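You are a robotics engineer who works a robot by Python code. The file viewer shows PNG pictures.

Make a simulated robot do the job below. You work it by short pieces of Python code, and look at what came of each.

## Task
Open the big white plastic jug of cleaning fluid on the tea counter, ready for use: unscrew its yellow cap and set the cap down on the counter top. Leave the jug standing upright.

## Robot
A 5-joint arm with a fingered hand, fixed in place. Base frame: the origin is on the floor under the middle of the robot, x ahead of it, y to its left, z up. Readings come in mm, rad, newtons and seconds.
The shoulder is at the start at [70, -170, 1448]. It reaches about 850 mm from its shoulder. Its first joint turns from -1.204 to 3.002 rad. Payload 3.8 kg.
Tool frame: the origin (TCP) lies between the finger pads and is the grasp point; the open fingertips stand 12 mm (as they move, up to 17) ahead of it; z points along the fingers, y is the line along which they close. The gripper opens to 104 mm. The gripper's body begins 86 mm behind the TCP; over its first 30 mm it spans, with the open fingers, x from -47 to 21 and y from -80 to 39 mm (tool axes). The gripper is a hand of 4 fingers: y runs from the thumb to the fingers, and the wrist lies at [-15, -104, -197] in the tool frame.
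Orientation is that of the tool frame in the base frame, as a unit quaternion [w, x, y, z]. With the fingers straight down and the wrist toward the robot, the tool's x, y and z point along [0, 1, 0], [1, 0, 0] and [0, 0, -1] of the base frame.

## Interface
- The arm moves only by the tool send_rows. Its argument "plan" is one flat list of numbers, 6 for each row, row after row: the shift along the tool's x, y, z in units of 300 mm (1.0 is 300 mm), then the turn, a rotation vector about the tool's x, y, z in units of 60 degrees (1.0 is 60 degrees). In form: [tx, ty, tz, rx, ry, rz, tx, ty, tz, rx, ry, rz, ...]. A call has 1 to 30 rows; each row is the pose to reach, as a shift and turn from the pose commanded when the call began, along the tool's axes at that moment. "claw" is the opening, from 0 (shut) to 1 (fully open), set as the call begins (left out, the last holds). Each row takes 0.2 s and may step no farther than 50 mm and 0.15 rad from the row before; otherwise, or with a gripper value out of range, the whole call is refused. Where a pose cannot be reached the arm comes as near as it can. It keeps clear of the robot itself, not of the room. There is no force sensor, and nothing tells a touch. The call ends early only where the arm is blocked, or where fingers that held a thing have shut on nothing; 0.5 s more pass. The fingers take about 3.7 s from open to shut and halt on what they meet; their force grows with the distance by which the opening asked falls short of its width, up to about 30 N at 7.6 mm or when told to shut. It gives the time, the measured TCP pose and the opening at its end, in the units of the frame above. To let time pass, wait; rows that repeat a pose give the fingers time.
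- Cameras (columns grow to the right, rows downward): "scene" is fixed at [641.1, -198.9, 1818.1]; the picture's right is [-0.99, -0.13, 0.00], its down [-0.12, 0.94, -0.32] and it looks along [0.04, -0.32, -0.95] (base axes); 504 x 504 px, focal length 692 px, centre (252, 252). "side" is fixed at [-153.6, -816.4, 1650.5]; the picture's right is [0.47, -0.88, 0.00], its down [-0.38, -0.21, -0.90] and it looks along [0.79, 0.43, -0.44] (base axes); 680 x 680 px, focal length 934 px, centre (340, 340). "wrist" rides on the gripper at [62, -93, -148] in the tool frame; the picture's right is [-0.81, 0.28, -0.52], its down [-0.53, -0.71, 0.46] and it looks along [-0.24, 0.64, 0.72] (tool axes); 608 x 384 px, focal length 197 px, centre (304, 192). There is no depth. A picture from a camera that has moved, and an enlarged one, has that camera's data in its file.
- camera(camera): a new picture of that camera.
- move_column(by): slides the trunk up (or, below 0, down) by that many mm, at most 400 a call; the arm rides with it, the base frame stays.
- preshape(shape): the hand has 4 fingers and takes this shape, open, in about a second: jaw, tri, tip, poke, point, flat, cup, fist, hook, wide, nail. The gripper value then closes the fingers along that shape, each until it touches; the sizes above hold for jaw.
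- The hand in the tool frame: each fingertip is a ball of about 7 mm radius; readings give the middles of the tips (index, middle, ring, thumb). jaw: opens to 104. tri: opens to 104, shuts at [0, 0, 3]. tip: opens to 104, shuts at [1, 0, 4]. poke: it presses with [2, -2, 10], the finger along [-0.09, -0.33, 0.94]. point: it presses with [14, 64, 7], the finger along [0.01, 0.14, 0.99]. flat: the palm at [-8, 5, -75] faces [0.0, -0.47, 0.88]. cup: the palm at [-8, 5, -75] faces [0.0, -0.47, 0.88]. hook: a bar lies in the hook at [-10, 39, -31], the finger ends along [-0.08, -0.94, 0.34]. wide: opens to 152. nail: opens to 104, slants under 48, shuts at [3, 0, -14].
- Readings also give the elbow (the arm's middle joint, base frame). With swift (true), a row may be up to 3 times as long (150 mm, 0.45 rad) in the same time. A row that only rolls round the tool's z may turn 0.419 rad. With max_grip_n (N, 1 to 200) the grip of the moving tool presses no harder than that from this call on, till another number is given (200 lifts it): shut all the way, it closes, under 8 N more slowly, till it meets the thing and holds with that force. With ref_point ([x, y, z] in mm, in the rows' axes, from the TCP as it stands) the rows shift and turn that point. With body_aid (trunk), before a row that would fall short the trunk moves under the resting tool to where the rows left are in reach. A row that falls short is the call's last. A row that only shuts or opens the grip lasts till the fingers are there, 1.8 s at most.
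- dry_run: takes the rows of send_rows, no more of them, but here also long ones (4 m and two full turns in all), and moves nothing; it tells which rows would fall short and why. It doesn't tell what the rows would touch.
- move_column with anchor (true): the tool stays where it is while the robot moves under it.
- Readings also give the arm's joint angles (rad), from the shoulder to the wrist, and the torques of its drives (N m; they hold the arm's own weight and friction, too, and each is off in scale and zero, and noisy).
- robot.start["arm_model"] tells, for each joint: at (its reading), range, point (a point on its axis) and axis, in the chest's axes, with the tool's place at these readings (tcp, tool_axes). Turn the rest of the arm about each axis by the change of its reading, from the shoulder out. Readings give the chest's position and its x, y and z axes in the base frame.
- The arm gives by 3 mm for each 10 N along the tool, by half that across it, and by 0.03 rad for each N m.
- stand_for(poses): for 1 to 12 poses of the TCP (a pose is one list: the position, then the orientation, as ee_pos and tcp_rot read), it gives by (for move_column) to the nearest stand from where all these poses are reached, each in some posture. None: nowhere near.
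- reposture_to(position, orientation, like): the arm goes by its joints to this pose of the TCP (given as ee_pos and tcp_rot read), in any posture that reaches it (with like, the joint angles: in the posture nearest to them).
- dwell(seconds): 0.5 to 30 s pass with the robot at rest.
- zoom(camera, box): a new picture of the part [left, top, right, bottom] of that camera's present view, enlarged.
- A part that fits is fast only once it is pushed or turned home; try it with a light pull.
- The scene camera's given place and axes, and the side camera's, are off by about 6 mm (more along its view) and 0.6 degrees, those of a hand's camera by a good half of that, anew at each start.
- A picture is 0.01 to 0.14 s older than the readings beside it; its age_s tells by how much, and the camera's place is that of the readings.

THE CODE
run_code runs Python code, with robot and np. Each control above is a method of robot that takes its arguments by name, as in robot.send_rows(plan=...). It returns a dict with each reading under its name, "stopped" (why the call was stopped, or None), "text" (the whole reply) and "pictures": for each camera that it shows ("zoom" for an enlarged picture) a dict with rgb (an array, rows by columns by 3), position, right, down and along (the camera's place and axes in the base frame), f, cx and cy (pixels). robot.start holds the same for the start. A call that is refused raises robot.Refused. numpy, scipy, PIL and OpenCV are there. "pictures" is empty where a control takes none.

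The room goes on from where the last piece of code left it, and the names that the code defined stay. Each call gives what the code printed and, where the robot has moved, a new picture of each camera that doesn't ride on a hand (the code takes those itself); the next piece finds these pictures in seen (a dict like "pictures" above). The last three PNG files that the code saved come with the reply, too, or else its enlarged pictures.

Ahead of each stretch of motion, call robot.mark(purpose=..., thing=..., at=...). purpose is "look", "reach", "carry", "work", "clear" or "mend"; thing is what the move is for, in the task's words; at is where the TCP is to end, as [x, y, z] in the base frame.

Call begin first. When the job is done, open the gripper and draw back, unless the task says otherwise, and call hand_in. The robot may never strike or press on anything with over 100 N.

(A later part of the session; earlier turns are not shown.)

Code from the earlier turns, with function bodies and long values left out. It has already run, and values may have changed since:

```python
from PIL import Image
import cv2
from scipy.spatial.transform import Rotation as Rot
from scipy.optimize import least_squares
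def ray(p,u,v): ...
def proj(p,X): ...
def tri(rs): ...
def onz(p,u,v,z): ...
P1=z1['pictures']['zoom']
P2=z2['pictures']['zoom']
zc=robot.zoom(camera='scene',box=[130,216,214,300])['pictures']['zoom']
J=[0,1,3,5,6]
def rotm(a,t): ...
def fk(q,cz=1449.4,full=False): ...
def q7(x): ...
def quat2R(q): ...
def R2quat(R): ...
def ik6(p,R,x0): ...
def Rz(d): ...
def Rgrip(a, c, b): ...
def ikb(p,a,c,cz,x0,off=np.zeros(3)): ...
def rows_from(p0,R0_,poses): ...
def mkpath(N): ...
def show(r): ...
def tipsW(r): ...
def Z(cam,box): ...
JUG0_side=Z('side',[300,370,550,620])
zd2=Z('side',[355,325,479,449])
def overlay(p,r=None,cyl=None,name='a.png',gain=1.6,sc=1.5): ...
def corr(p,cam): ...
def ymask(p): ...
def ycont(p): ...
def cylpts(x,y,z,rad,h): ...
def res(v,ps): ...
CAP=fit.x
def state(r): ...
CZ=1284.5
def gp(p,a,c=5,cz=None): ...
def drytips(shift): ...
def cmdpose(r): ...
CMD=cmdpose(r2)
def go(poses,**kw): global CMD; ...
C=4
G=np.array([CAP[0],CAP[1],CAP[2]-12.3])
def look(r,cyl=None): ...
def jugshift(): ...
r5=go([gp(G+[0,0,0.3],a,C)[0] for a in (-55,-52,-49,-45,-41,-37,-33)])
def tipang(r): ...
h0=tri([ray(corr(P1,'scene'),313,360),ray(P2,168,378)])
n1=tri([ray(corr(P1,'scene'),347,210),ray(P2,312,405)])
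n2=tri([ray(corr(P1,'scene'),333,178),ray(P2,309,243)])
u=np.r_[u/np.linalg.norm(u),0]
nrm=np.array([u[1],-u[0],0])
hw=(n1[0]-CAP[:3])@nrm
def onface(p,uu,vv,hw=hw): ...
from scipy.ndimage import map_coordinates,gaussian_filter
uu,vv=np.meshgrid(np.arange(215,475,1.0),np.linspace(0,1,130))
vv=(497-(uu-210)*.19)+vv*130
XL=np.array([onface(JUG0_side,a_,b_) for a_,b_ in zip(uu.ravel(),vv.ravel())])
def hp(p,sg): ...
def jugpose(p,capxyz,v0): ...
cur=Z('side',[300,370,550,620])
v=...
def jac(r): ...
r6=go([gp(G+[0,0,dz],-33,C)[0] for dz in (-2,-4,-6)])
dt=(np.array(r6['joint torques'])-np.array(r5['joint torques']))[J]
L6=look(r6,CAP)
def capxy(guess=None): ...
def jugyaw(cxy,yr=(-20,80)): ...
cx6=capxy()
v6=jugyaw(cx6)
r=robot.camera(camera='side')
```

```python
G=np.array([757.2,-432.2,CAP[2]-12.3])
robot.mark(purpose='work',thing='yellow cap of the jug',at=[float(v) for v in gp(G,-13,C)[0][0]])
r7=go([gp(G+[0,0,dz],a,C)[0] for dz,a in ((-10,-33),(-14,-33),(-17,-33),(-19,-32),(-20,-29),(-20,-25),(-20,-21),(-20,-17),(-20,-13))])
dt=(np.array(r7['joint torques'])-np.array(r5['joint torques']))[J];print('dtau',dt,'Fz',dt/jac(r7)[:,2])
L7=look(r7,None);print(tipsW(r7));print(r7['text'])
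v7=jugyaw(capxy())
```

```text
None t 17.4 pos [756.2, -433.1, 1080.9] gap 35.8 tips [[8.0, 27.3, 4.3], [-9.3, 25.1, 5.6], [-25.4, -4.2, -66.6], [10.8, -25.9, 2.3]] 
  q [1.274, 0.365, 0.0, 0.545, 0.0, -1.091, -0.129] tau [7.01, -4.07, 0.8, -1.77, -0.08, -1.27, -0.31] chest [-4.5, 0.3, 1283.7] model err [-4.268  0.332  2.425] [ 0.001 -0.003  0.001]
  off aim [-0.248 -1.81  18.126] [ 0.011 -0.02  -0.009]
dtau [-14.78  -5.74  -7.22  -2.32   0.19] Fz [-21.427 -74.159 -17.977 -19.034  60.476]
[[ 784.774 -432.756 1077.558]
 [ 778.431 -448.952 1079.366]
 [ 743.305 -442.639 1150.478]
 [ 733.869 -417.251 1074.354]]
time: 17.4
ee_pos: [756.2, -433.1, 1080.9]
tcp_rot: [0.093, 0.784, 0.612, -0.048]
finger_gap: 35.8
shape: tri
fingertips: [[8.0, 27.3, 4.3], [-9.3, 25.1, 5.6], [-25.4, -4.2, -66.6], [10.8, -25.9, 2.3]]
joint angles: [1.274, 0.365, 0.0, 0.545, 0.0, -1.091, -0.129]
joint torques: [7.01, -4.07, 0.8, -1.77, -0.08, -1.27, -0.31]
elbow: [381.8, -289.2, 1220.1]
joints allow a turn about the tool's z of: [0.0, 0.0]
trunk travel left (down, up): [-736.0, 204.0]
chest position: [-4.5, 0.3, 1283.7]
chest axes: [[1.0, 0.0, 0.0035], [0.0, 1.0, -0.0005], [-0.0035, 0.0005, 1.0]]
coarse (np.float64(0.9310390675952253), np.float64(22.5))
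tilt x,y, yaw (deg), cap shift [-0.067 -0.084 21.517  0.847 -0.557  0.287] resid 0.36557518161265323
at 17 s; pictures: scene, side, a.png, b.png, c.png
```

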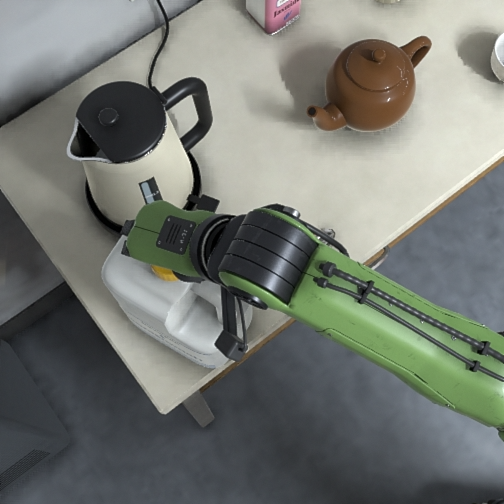

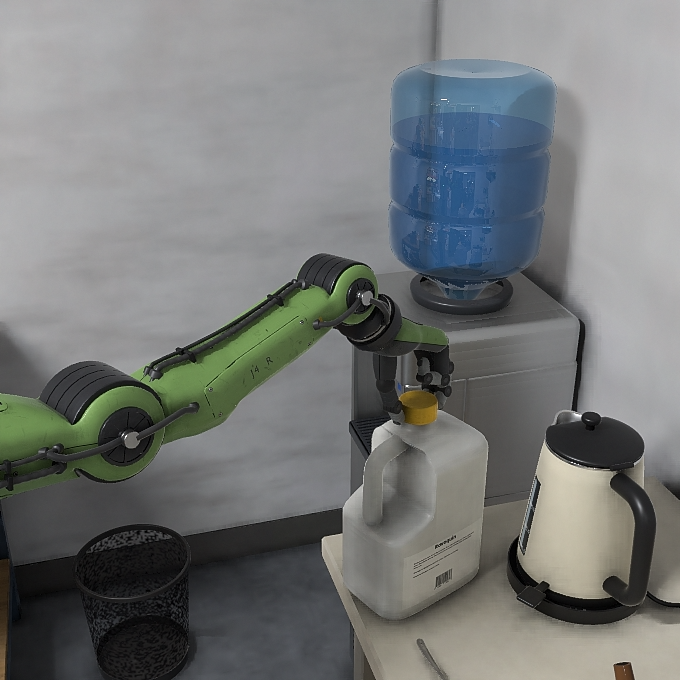

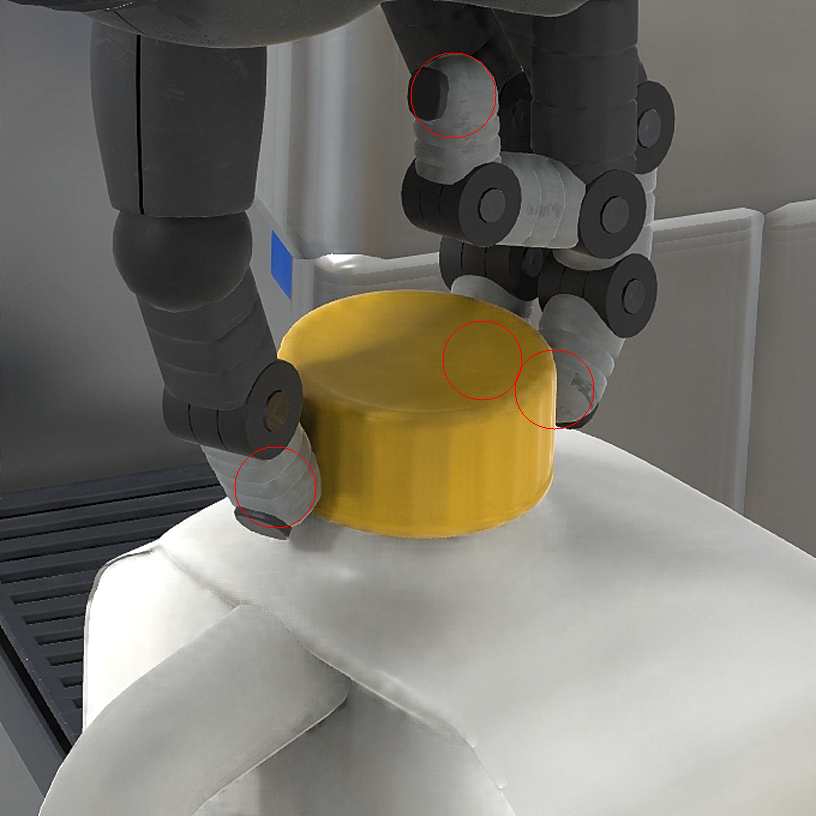

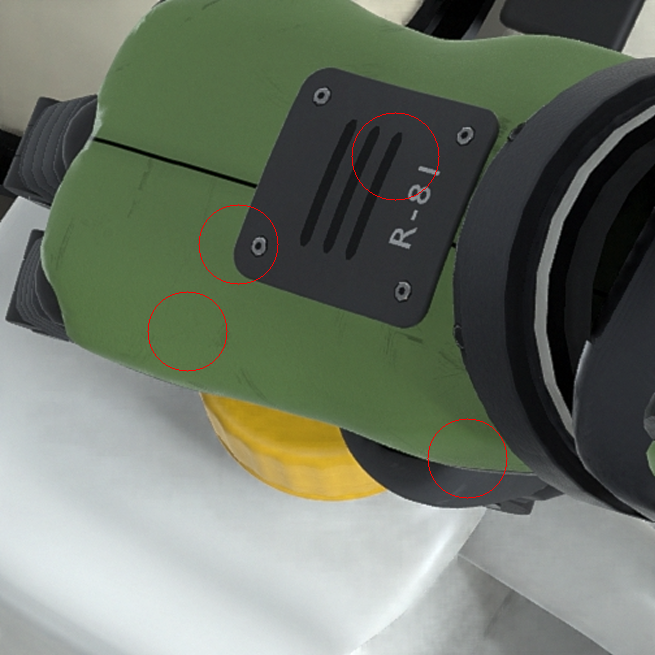

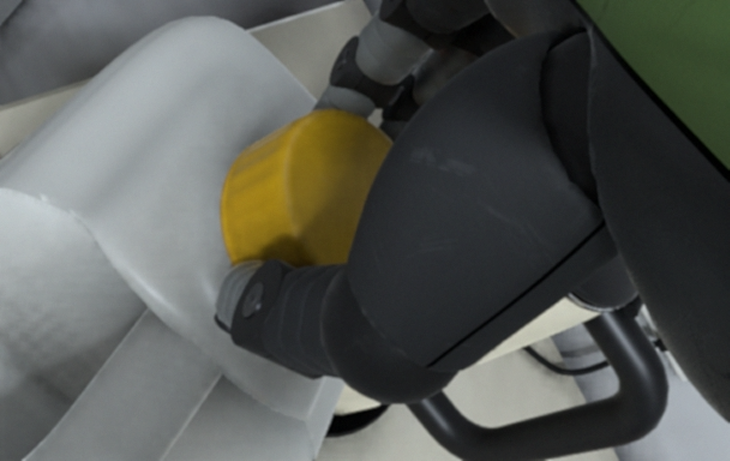

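```python
r8=robot.dwell(seconds=0.5);show(r8)
L8=look(r8,None);print(tipsW(r8))
v8=jugyaw(CAP[:2]+v7[3:5])
```

```text
None t 17.9 pos [756.3, -433.0, 1080.9] gap 35.8 tips [[8.0, 27.3, 4.3], [-9.3, 25.1, 5.6], [-25.4, -4.2, -66.6], [10.8, -25.9, 2.3]] 
  q [1.274, 0.365, 0.0, 0.543, 0.0, -1.091, -0.131] tau [7.6, -4.85, 0.69, -2.02, -0.05, -1.12, -0.34] chest [-4.4, 0.3, 1283.7] model err [-3.834  0.48   3.234] [ 0.001 -0.005  0.002]
[[ 784.872 -432.577 1077.55 ]
 [ 778.575 -448.79  1079.361]
 [ 743.452 -442.569 1150.482]
 [ 733.923 -417.214 1074.359]]
coarse (np.float64(0.9358296527253146), np.float64(22.0))
tilt x,y, yaw (deg), cap shift [-0.063 -0.072 21.612  0.916 -0.53   0.362] resid 0.3664251701980822
at 18 s; pictures: scene, side, a.png, b.png, c.png
```

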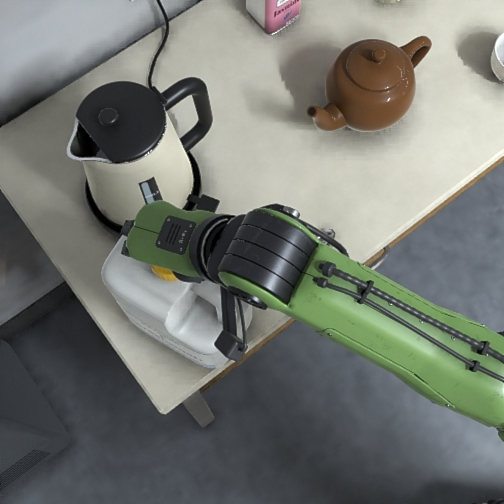

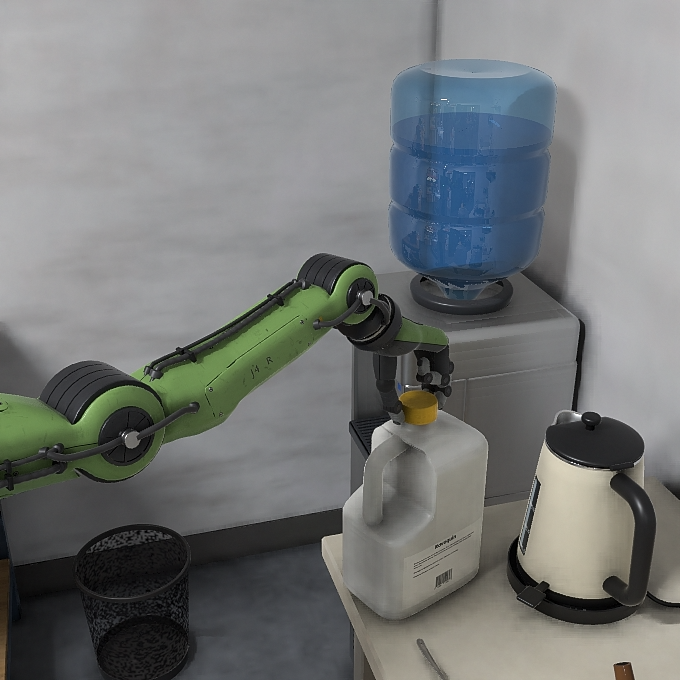

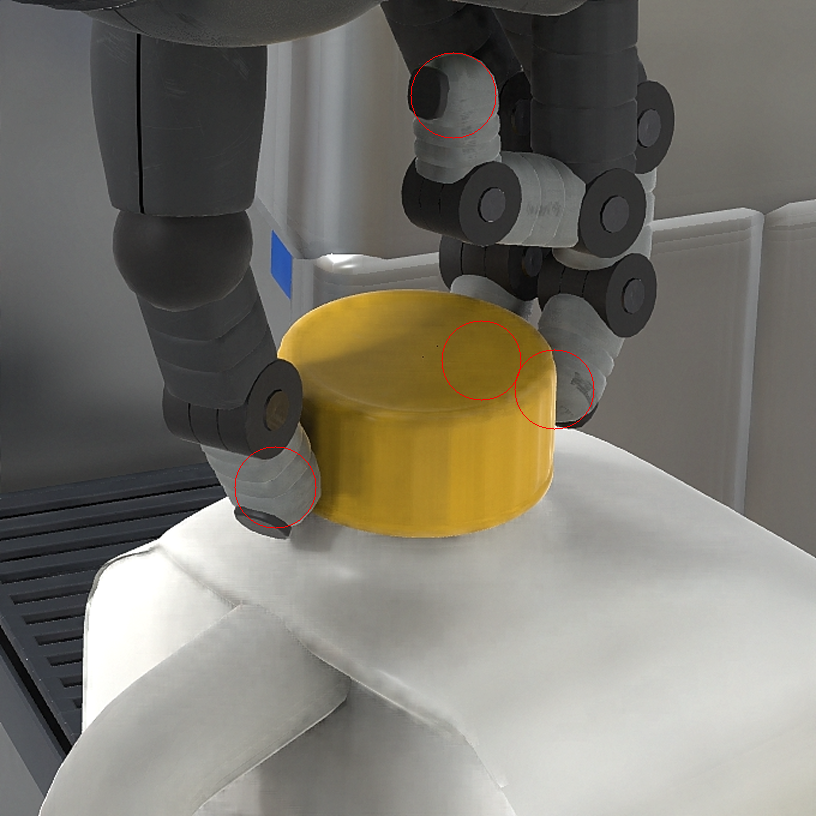

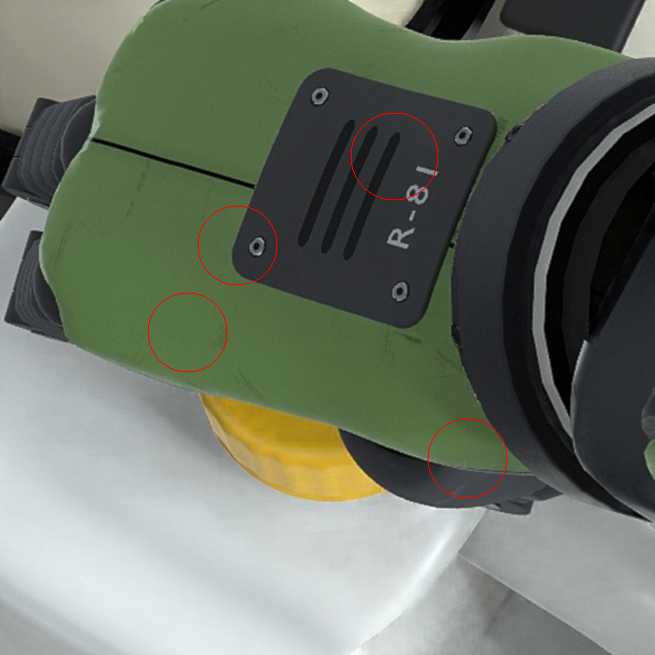

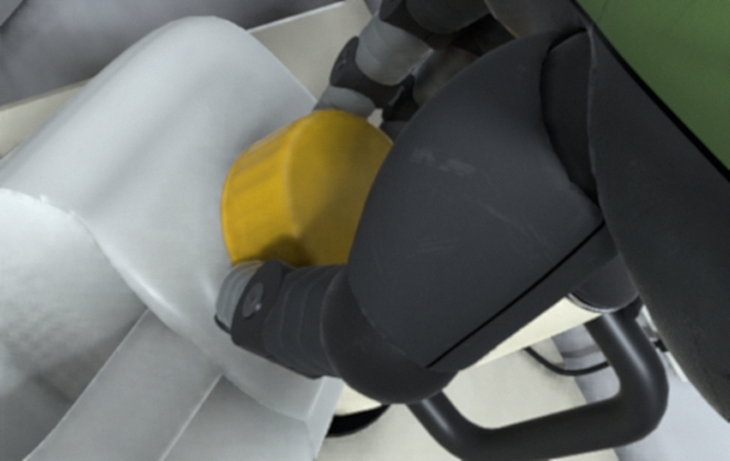

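```python
def unwrap(p,cxy,dz=0):
    az=np.radians(np.arange(130,280,0.2));zs=np.arange(CAP[2]+dz+1,CAP[2]+dz-27,-0.25)
    A,Zz=np.meshgrid(az,zs);X=np.stack([cxy[0]+23.5*np.cos(A),cxy[1]+23.5*np.sin(A),Zz],-1)
    q=proj(p,X.reshape(-1,3)).reshape(*A.shape,2).astype(np.float32)-.5
    im=cv2.remap(p['rgb'],q[...,0],q[...,1],cv2.INTER_LINEAR).astype(float)
    g=np.log(im[...,0]+im[...,1]+5);g=gaussian_filter(g,(3,1.5));g=g-gaussian_filter(g,(0,40))
    return np.clip(128+g*1200,0,255).astype(np.uint8)
U=[unwrap(corr(zd2,'side'),CAP[:2]),unwrap(L6[0],CAP[:2]+v6[3:5]),unwrap(L8[0],CAP[:2]+v8[3:5])]
Image.fromarray(np.vstack(U)).resize((1125,672)).save('a.png')
def top(p,cxy,dz=0):
    xs=np.arange(-26,26,.12);X,Y=np.meshgrid(xs,-xs);q=proj(p,np.stack([cxy[0]+X,cxy[1]+Y,X*0+CAP[2]+dz],-1).reshape(-1,3)).reshape(*X.shape,2).astype(np.float32)-.5
    im=cv2.remap(p['rgb'],q[...,0],q[...,1],cv2.INTER_LINEAR).astype(float);g=np.log(im.sum(-1)+5);g=gaussian_filter(g,1.2)-gaussian_filter(g,15)
    return np.clip(128+g*2000,0,255).astype(np.uint8)
Image.fromarray(np.hstack([top(corr(zc,'scene'),CAP[:2]),top(corr(zd2,'side'),CAP[:2]),top(L8[0],CAP[:2]+v8[3:5])])).save('b.png')
for a in (0,5,10,15,20,25,30):
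    (p,R),x=gp(G,a,C);print(a,x,'cam',p+R@np.array([62,-93,-148]),'wrist',p+R@np.array([-15,-104,-197]),'elbow',fk(q7(x),CZ,True)[2][2])
```

```text
0 [  1.168   0.353   0.752  -1.139  -0.395 -23.65 ] cam [ 655.783 -314.633 1186.497] wrist [ 639.524 -365.51  1261.318] elbow [ 375.362 -286.924 1186.953]
5 [  1.114   0.35    0.838  -1.13   -0.492 -28.974] cam [ 645.837 -313.828 1175.125] wrist [ 633.137 -358.732 1254.329] elbow [ 370.028 -286.082 1170.791]
10 [  1.054   0.349   0.929  -1.109  -0.588 -34.806] cam [ 635.177 -314.212 1161.657] wrist [ 624.71  -351.856 1244.87 ] elbow [ 362.724 -285.708 1152.849]
15 [  0.986   0.35    1.022  -1.069  -0.684 -41.268] cam [ 624.072 -316.175 1145.671] wrist [ 614.183 -345.283 1232.308] elbow [ 353.061 -285.961 1133.441]
20 [  0.911   0.353   1.112  -1.003  -0.78  -48.496] cam [ 612.97  -320.231 1126.7  ] wrist [ 601.651 -339.6   1215.85 ] elbow [ 340.632 -287.038 1112.959]
25 [  0.83    0.36    1.192  -0.904  -0.875 -56.632] cam [ 602.608 -327.056 1104.341] wrist [ 587.497 -335.679 1194.609] elbow [ 325.177 -289.16  1092.087]
30 [  0.745   0.37    1.252  -0.76   -0.969 -65.789] cam [ 594.114 -337.448 1078.438] wrist [ 572.598 -334.729 1167.772] elbow [ 306.993 -292.467 1072.04 ]
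at 18 s; pictures: a.png, b.png
```

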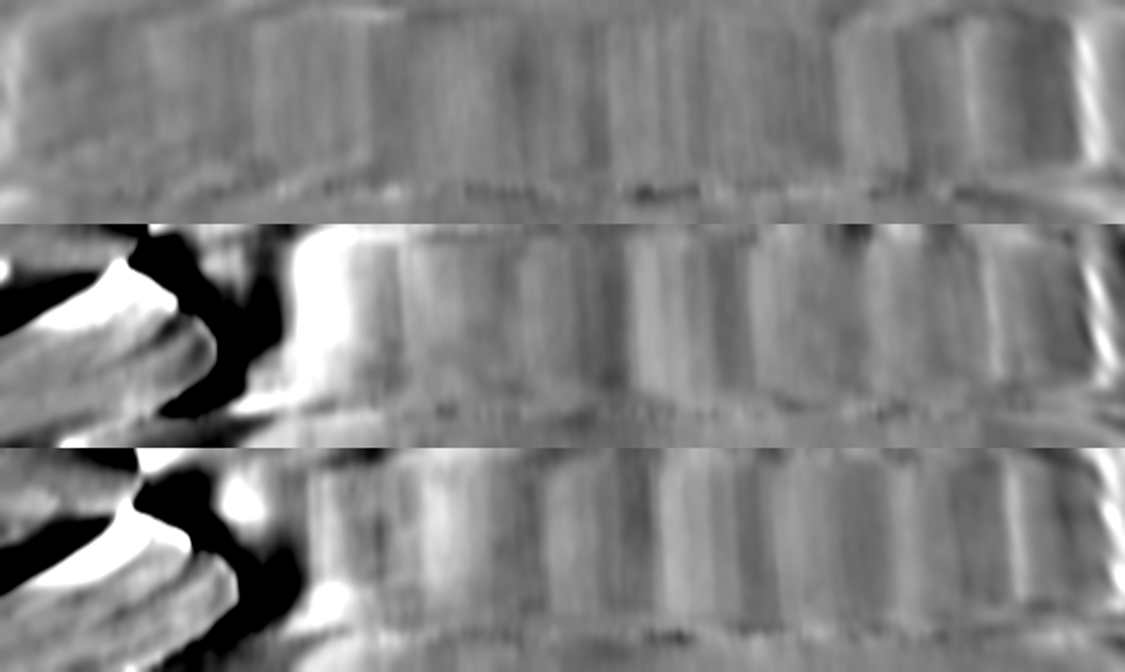

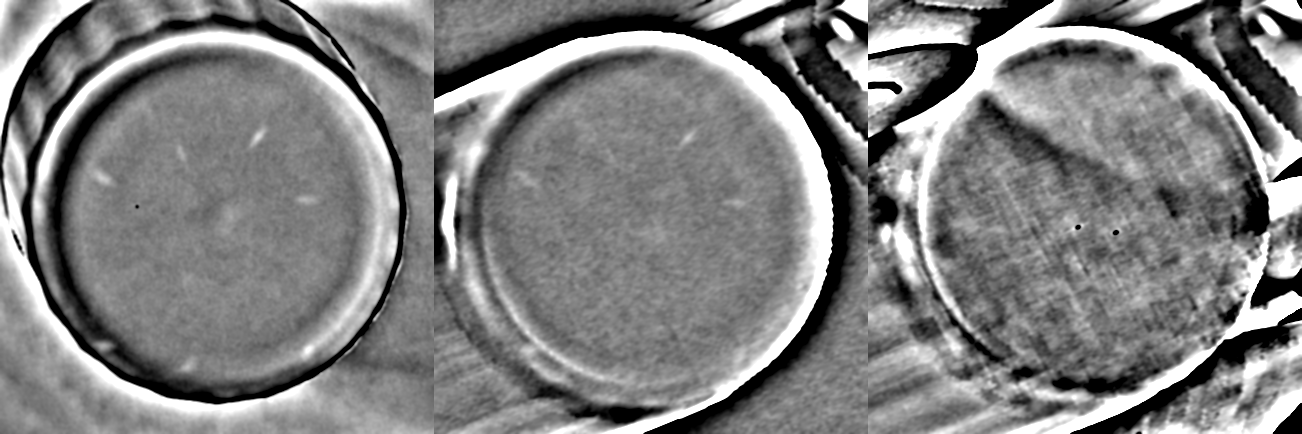

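```python
G=np.array([758.0,-431.5,CAP[2]-12.3])
robot.mark(purpose='mend',thing='jug, turned along with its cap',at=[float(v) for v in gp(G,-55,C)[0][0]])
r9=go([gp(G+[0,0,dz],a,C)[0] for dz,a in ((-19,-16),(-15,-21),(-9,-26),(-3,-31),(-1,-36),(-1,-41),(-1,-46),(-1,-51),(-1,-55))])
L9=look(r9,None);print(tipsW(r9))
v9=jugyaw(capxy())
```

```text
None t 20.8 pos [758.2, -431.3, 1080.7] gap 32.7 tips [[9.6, 25.9, 5.1], [-10.4, 26.5, 3.3], [-25.4, -4.2, -66.6], [7.6, -26.8, 2.7]] 
  q [1.091, 0.403, 0.0, 0.862, 0.0, -1.206, 0.766] tau [20.74, 3.75, 0.7, 6.12, -0.04, 0.57, 0.59] chest [0.1, -0.0, 1284.0] model err [ 0.744 -0.506 -0.726] [-0.001 -0.     0.001]
  off aim [ 1.757  0.16  -0.917] [-0.012  0.002  0.016]
[[ 782.147 -445.967 1081.325]
 [ 767.066 -458.157 1076.073]
 [ 715.133 -452.156 1133.696]
 [ 749.04  -404.928 1078.723]]
coarse (np.float64(0.973875393092285), np.float64(-6.0))
tilt x,y, yaw (deg), cap shift [ 0.013 -0.028 -5.243  3.248  0.626 -0.014] resid 0.2589575244688756
at 21 s; pictures: scene, side, a.png, b.png, c.png
```

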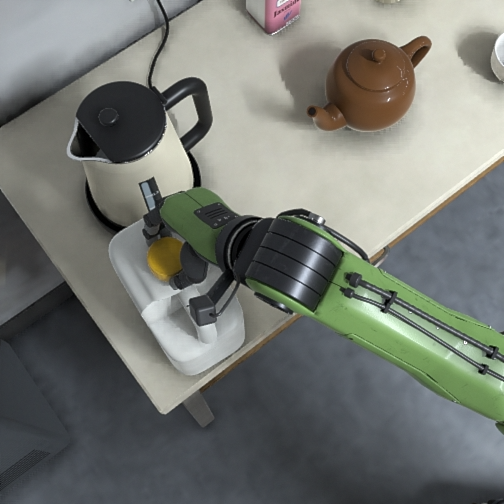

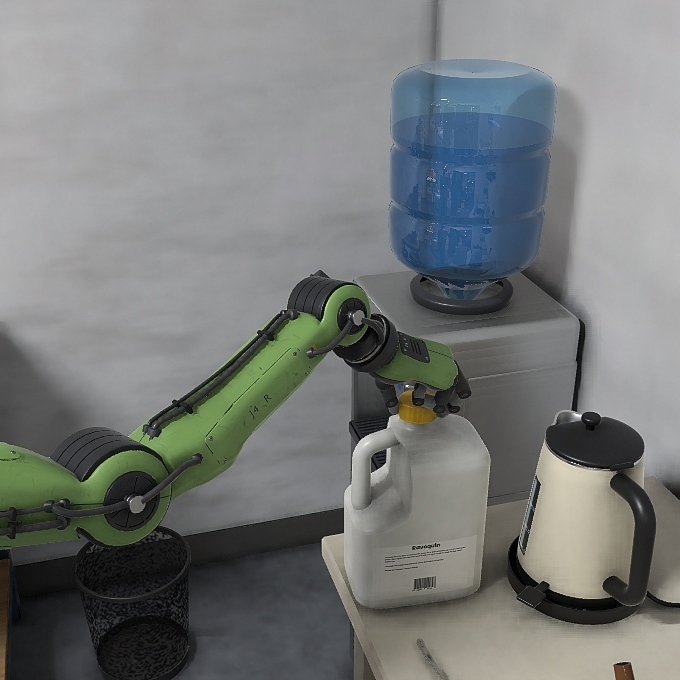

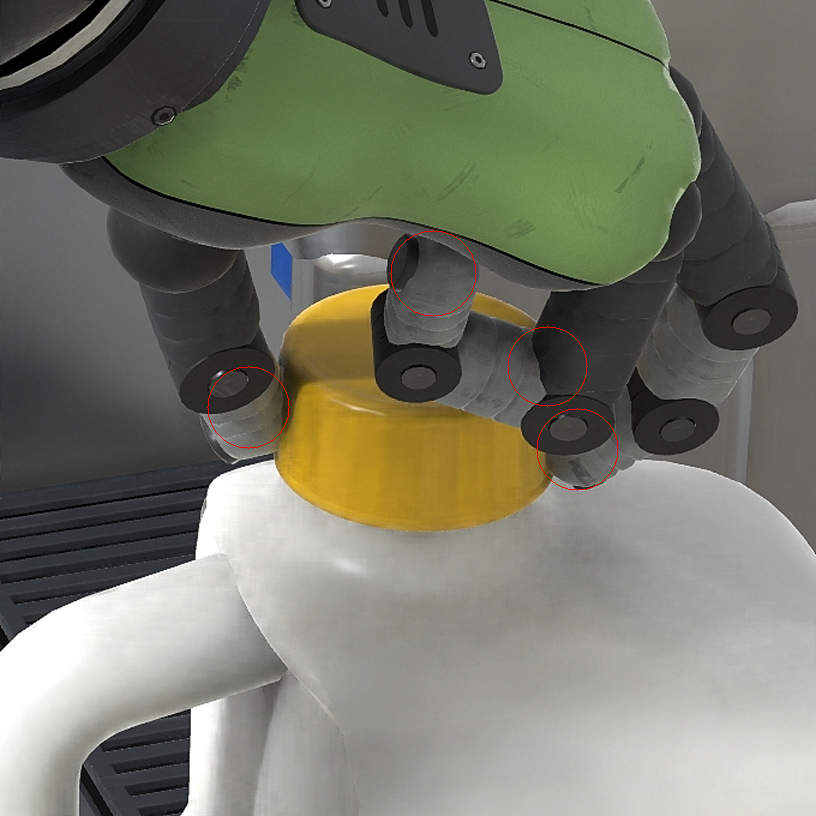

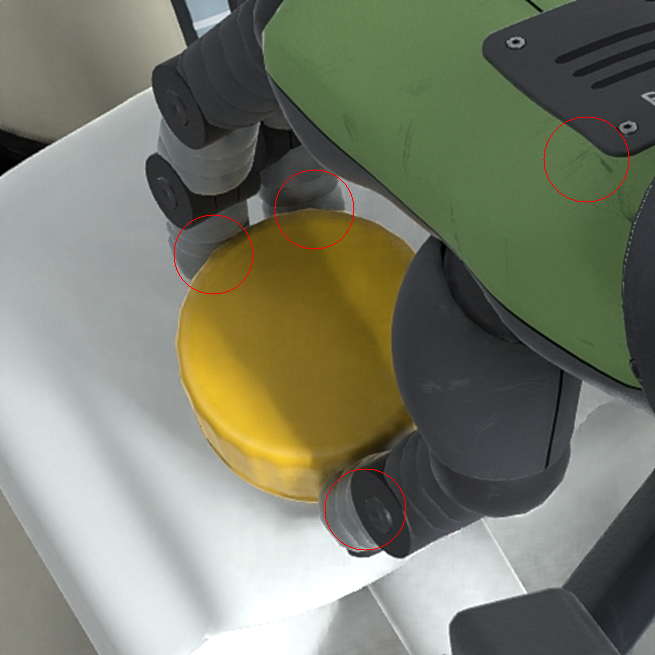

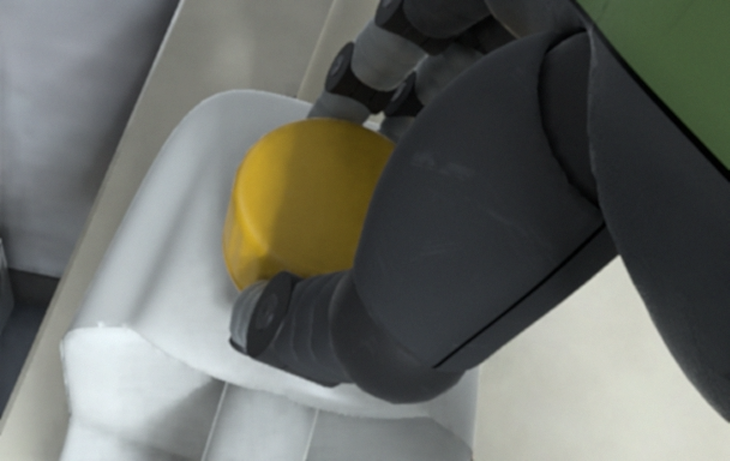

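```python
G=np.array([761.2,-430.6,CAP[2]-11.8])
robot.mark(purpose='reach',thing='yellow cap of the jug',at=[float(v) for v in gp(G,4,C)[0][0]])
r10=go([CMD]+[gp(G+[0,0,dz],a,C)[0] for dz,a in ((1,-51),(2,-45),(2,-39),(2,-33),(2,-27),(2,-21),(2,-15),(2,-9.5),(1,-4),(0,1),(0,4))],claw=0.58)
v10=jugyaw(CAP[:2]+v9[3:5])
print(tipsW(r10),np.linalg.norm(tipsW(r10)[:,:2]-CAP[:2]-v10[3:5],axis=1))
r11=go([CMD],claw=0.0)
L11=look(r11,None);print(tipsW(r11))
v11=jugyaw(CAP[:2]+v10[3:5])
```

```text
None t 24.5 pos [758.3, -430.3, 1084.5] gap 60.2 tips [[8.8, 37.2, 4.7], [-8.0, 36.9, 3.9], [-24.9, -7.2, -55.9], [-0.1, -38.0, 2.9]] 
  q [1.145, 0.349, 0.0, 0.792, 0.0, -1.126, -0.475] tau [19.27, 2.47, 0.7, 4.75, -0.06, 0.68, 0.09] chest [1.1, -0.4, 1283.3] model err [-0.261  0.139  0.721] [ 0.002 -0.003 -0.001]
  off aim [-1.875 -1.239  1.541] [-0.001 -0.002 -0.001]
coarse (np.float64(0.9769782145719123), np.float64(-6.0))
tilt x,y, yaw (deg), cap shift [-0.01   0.024 -6.207  3.219  0.446 -0.147] resid 0.30020272755941824
[[ 795.52  -422.082 1078.979]
 [ 795.611 -436.656 1087.379]
 [ 746.495 -427.475 1144.91 ]
 [ 720.767 -434.305 1079.24 ]] [35.397 34.91  15.07  40.591]
None t 26.8 pos [760.0, -430.9, 1083.9] gap 35.9 tips [[9.3, 27.3, 3.4], [-8.1, 26.8, 3.3], [-24.3, -4.6, -64.7], [-0.8, -27.6, 3.0]] 
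  q [1.148, 0.347, 0.0, 0.785, 0.0, -1.124, -0.471] tau [20.18, 0.09, 0.96, 4.76, -0.07, 0.69, 0.1] chest [1.0, -0.6, 1283.3] model err [ 0.748 -1.78   0.877] [-0.    -0.001  0.   ]
  off aim [-0.175 -1.839  0.941] [ 0.001  0.    -0.002]
[[ 787.221 -422.324 1078.533]
 [ 787.211 -437.784 1086.533]
 [ 750.123 -423.539 1152.062]
 [ 732.831 -434.835 1079.688]]
coarse (np.float64(0.9816185669936145), np.float64(-6.0))
tilt x,y, yaw (deg), cap shift [-0.007  0.019 -6.208  3.169  0.421 -0.109] resid 0.30035638845866636
at 27 s; pictures: scene, side, a.png, b.png, c.png
```

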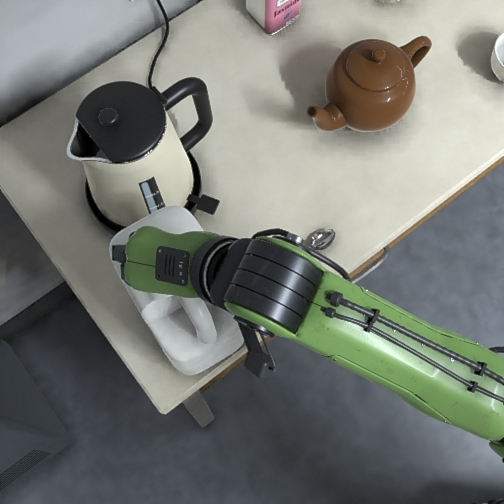

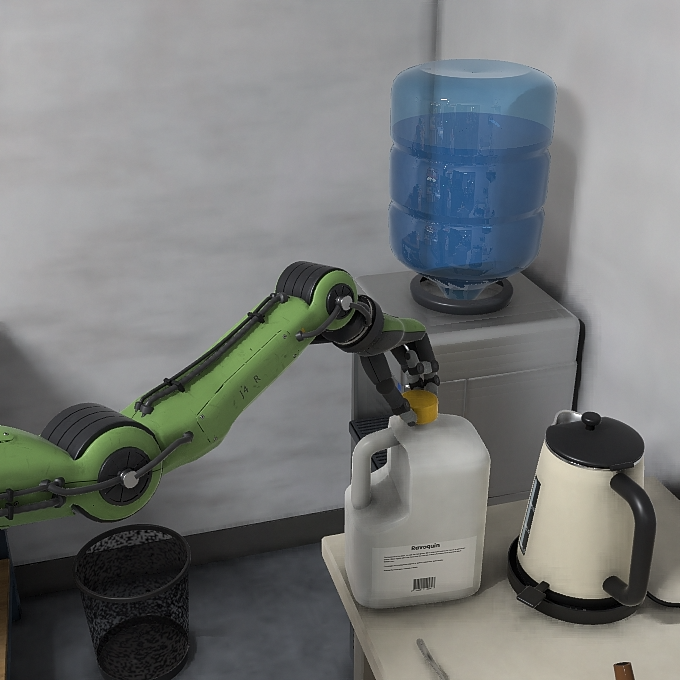

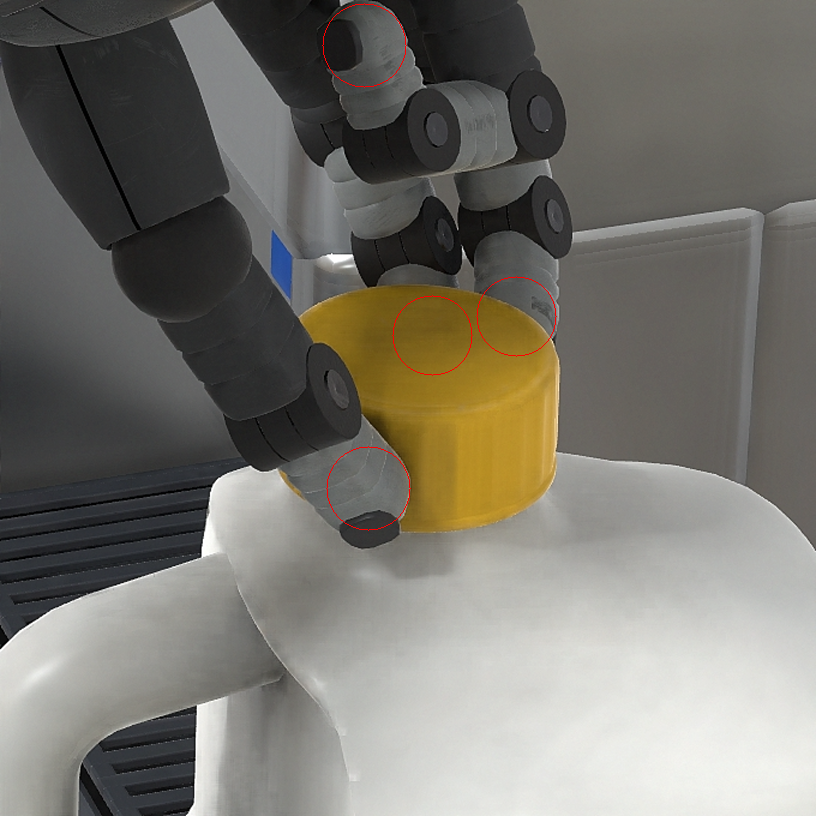

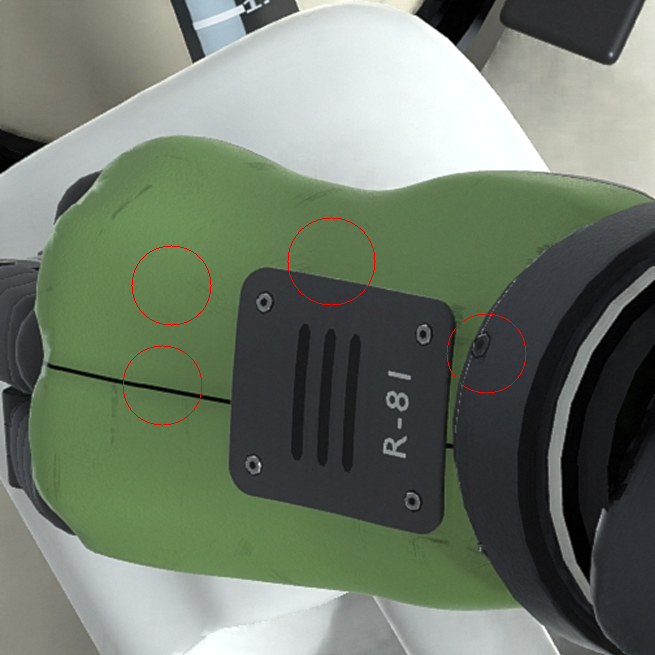

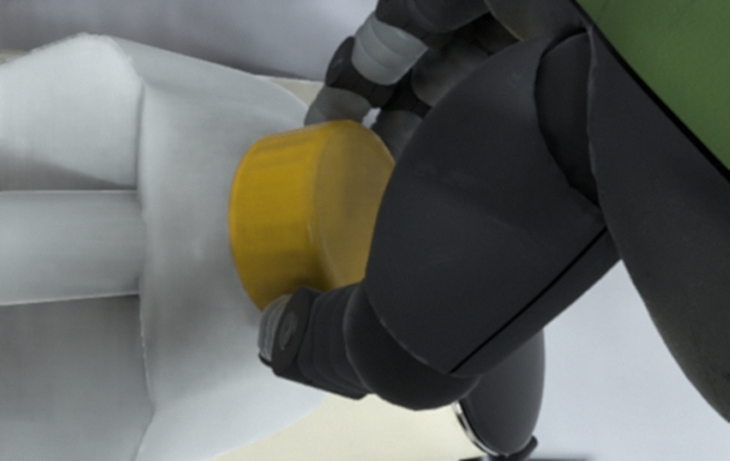

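```python
robot.mark(purpose='work',thing='yellow cap of the jug',at=[float(v) for v in gp(G,21,C)[0][0]])
r12=go([gp(G+[0,-.5,dz],a,C)[0] for dz,a in ((-5,4),(-11,4),(-17,4),(-21,5),(-23,8),(-23,11),(-23,14.5),(-23,18),(-23,21))])
dt=(np.array(r12['joint torques'])-np.array(r10['joint torques']))[J];print('dtau',dt,'Fz',dt/jac(r12)[:,2])
L12=look(r12,None);print(tipsW(r12))
v12=jugyaw(CAP[:2]+v11[3:5])
U=[unwrap(L11[0],CAP[:2]+v11[3:5]),unwrap(L12[0],CAP[:2]+v12[3:5])]
Image.fromarray(np.vstack(U)).resize((1125,448)).save('b.png')
```

```text
None t 28.9 pos [755.7, -430.7, 1080.9] gap 38.0 tips [[8.6, 30.3, 3.5], [-9.6, 29.7, 5.2], [-24.3, -4.6, -64.7], [0.6, -24.4, 1.5]] 
  q [0.906, 0.354, 0.0, 1.093, 0.0, -0.955, -0.775] tau [2.04, -0.54, 1.16, -4.16, -0.04, -2.77, -0.02] chest [-5.5, 2.2, 1283.1] model err [-4.36   1.284  4.152] [-0.    -0.006 -0.002]
  off aim [-3.75  -1.766 21.762] [ 0.007 -0.025 -0.015]
dtau [-17.23  -3.01  -8.91  -3.45  -0.11] Fz [-24.994 -18.568 -20.539 -19.975   5.606]
[[ 783.786 -417.242 1075.037]
 [ 786.617 -430.205 1087.624]
 [ 734.483 -403.058 1140.762]
 [ 733.289 -439.731 1077.137]]
coarse (np.float64(0.9828555948208725), np.float64(-6.0))
tilt x,y, yaw (deg), cap shift [-0.008  0.017 -6.203  3.127  0.414 -0.086] resid 0.3090837366563997
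at 29 s; pictures: scene, side, a.png, c.png, b.png
```

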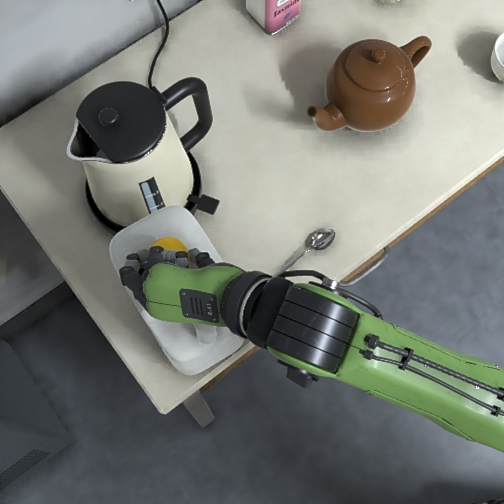

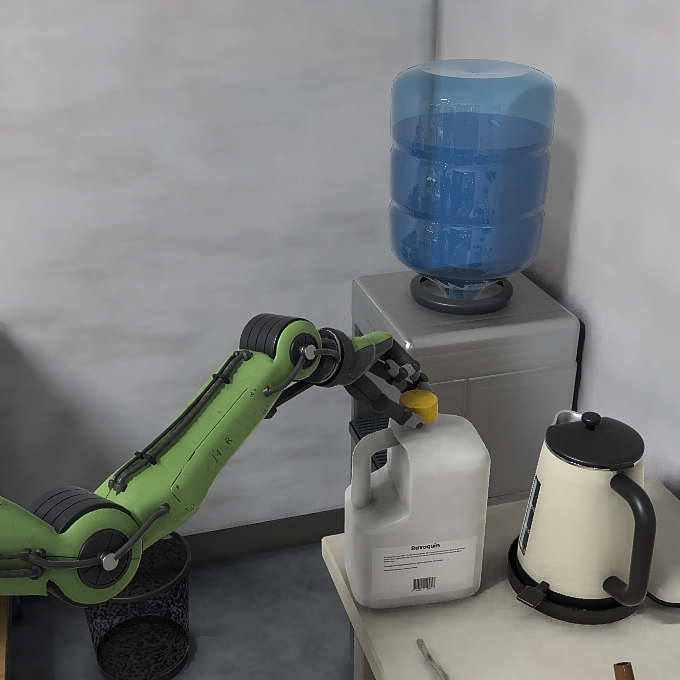

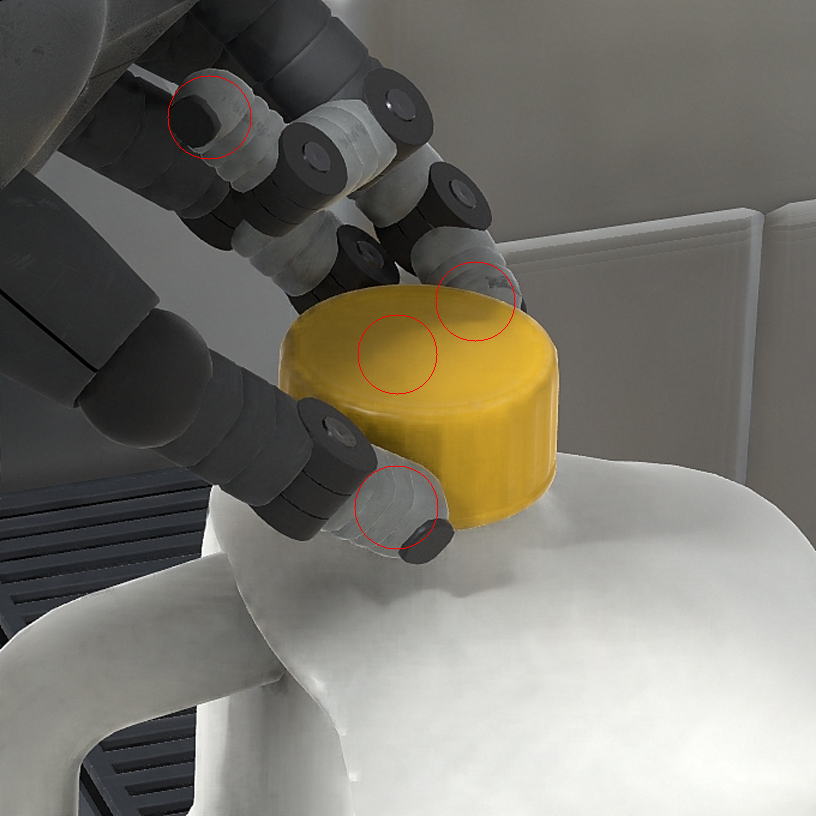

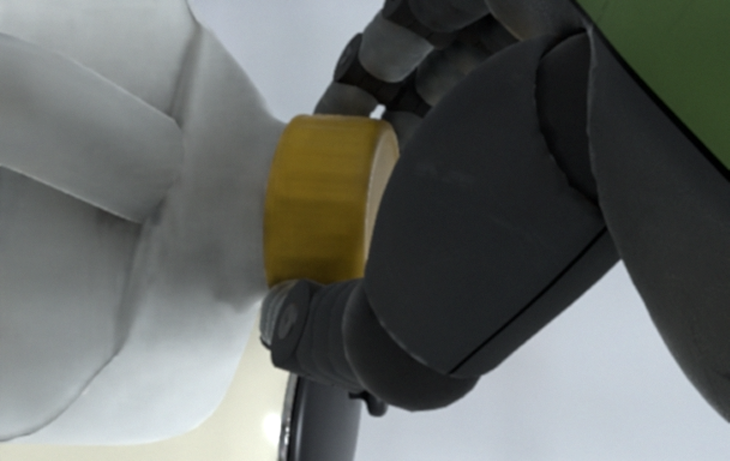

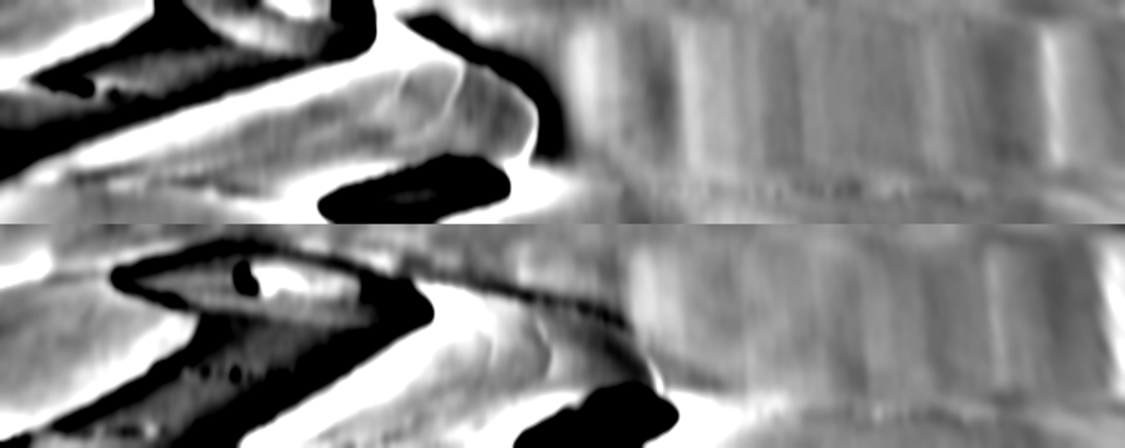

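```python
def arc(a0,a1,step=0.125):
    A=np.linspace(a0,a1,25);Rs=[gp(G,a,C)[0][1] for a in A]
    sN=np.r_[0,np.cumsum([Rot.from_matrix(Rs[i+1]@Rs[i].T).magnitude() for i in range(24)])]
    n=int(np.ceil(sN[-1]/step));return np.interp(np.linspace(0,sN[-1],n+1)[1:],sN,A)
def tipaz(r,cxy):
    d=tipsW(r)[[0,1,3]][:,:2]-cxy;return np.degrees(np.arctan2(d[:,1],d[:,0]))
def turned(ra,rb,cxy): return (tipaz(rb,cxy)-tipaz(ra,cxy)+180)%360-180
r=go([gp(G+[0,-.5,dz],a,C)[0] for dz,a in ((-12,21.5),(-2,22))])
G=np.array([761.8,-430.8,CAP[2]-12.0])
robot.mark(purpose='reach',thing='yellow cap of the jug',at=[float(v) for v in gp(G,-14,C)[0][0]])
r13=go([CMD]+[gp(G,a,C)[0] for a in arc(22,-14)],claw=0.58)
robot.mark(purpose='work',thing='yellow cap of the jug',at=[float(v) for v in gp(G,20,C)[0][0]])
r14=go([CMD],claw=0.0);S14=corr(Z('side',[360,350,474,464]),'side')
r15=go([gp(G+[0,0,dz],a,C)[0] for dz,a in [(-8,-14),(-16,-13.5),(-21,-12)]+[(-22,a) for a in arc(-12,19,.1)]])
L15=look(r15,None);print(tipsW(r15))
v15=jugyaw(CAP[:2]+v12[3:5]);print('tips turned',turned(r14,r15,CAP[:2]+v15[3:5]))
U=[unwrap(S14,CAP[:2]+v12[3:5]),unwrap(L15[0],CAP[:2]+v15[3:5])]
Image.fromarray(np.vstack(U)).resize((1125,448)).save('b.png')
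```

```text
None t 29.5 pos [756.3, -431.3, 1083.2] gap 37.3 tips [[9.1, 29.3, 3.9], [-7.2, 29.4, 4.9], [-24.3, -4.6, -64.7], [3.8, -24.6, 1.6]] 
  q [0.906, 0.354, 0.0, 1.115, 0.0, -0.981, -0.81] tau [15.98, 2.01, 0.87, 3.56, -0.06, 0.93, -0.17] chest [-1.4, -0.3, 1284.1] model err [-1.312 -0.014 -0.281] [-0.    -0.003 -0.001]
  off aim [-3.089 -2.409  3.154] [ 0.011  0.006 -0.013]
None t 33.3 pos [760.8, -429.2, 1084.1] gap 61.8 tips [[8.4, 37.7, 3.6], [-8.1, 38.4, 4.4], [-24.6, -7.1, -56.0], [0.4, -38.2, 2.9]] 
  q [1.319, 0.361, 0.0, 0.483, 0.0, -1.089, -0.129] tau [19.96, 0.93, 0.78, 4.93, -0.02, 0.64, 0.02] chest [-0.9, -0.7, 1284.5] model err [-0.897  0.637 -1.355] [ 0.001  0.    -0.001]
  off aim [-0.236  0.784  1.005] [0.002 0.001 0.003]
None t 35.6 pos [759.9, -430.7, 1083.4] gap 34.6 tips [[9.8, 24.1, 4.6], [-8.5, 24.8, 4.2], [-25.1, -5.9, -63.5], [0.0, -29.4, 3.0]] 
  q [1.316, 0.361, 0.0, 0.487, 0.0, -1.094, -0.127] tau [20.8, -1.58, 0.83, 5.52, -0.05, 0.7, 0.13] chest [0.3, -1.3, 1284.4] model err [-0.939 -1.132 -0.896] [-0.001 -0.002 -0.001]
  off aim [-1.136 -0.716  0.305] [0.001 0.003 0.001]
None t 38.2 pos [758.8, -426.3, 1079.3] gap 33.8 tips [[8.8, 23.6, 2.5], [-8.9, 25.9, 4.9], [-24.6, -5.2, -65.7], [-3.3, -29.1, 2.4]] 
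  q [0.939, 0.344, 0.0, 1.047, 0.0, -0.974, -0.745] tau [6.12, -2.26, 0.8, -2.94, -0.07, -1.61, 0.1] chest [-4.9, 1.7, 1283.2] model err [-4.492  1.333  4.938] [-0.001 -0.004 -0.   ]
  off aim [-1.358  2.396 19.224] [ 0.003 -0.024 -0.003]
[[ 780.375 -414.433 1073.44 ]
 [ 786.063 -427.225 1084.768]
 [ 738.436 -400.904 1141.662]
 [ 732.614 -439.484 1077.318]]
coarse (np.float64(0.9652094401317939), np.float64(-5.5))
tilt x,y, yaw (deg), cap shift [-0.021  0.055 -5.907  3.183  0.101 -0.163] resid 0.32611414151423324
tips turned [33.776 43.707 29.482]
at 38 s; pictures: scene, side, a.png, c.png, b.png
```

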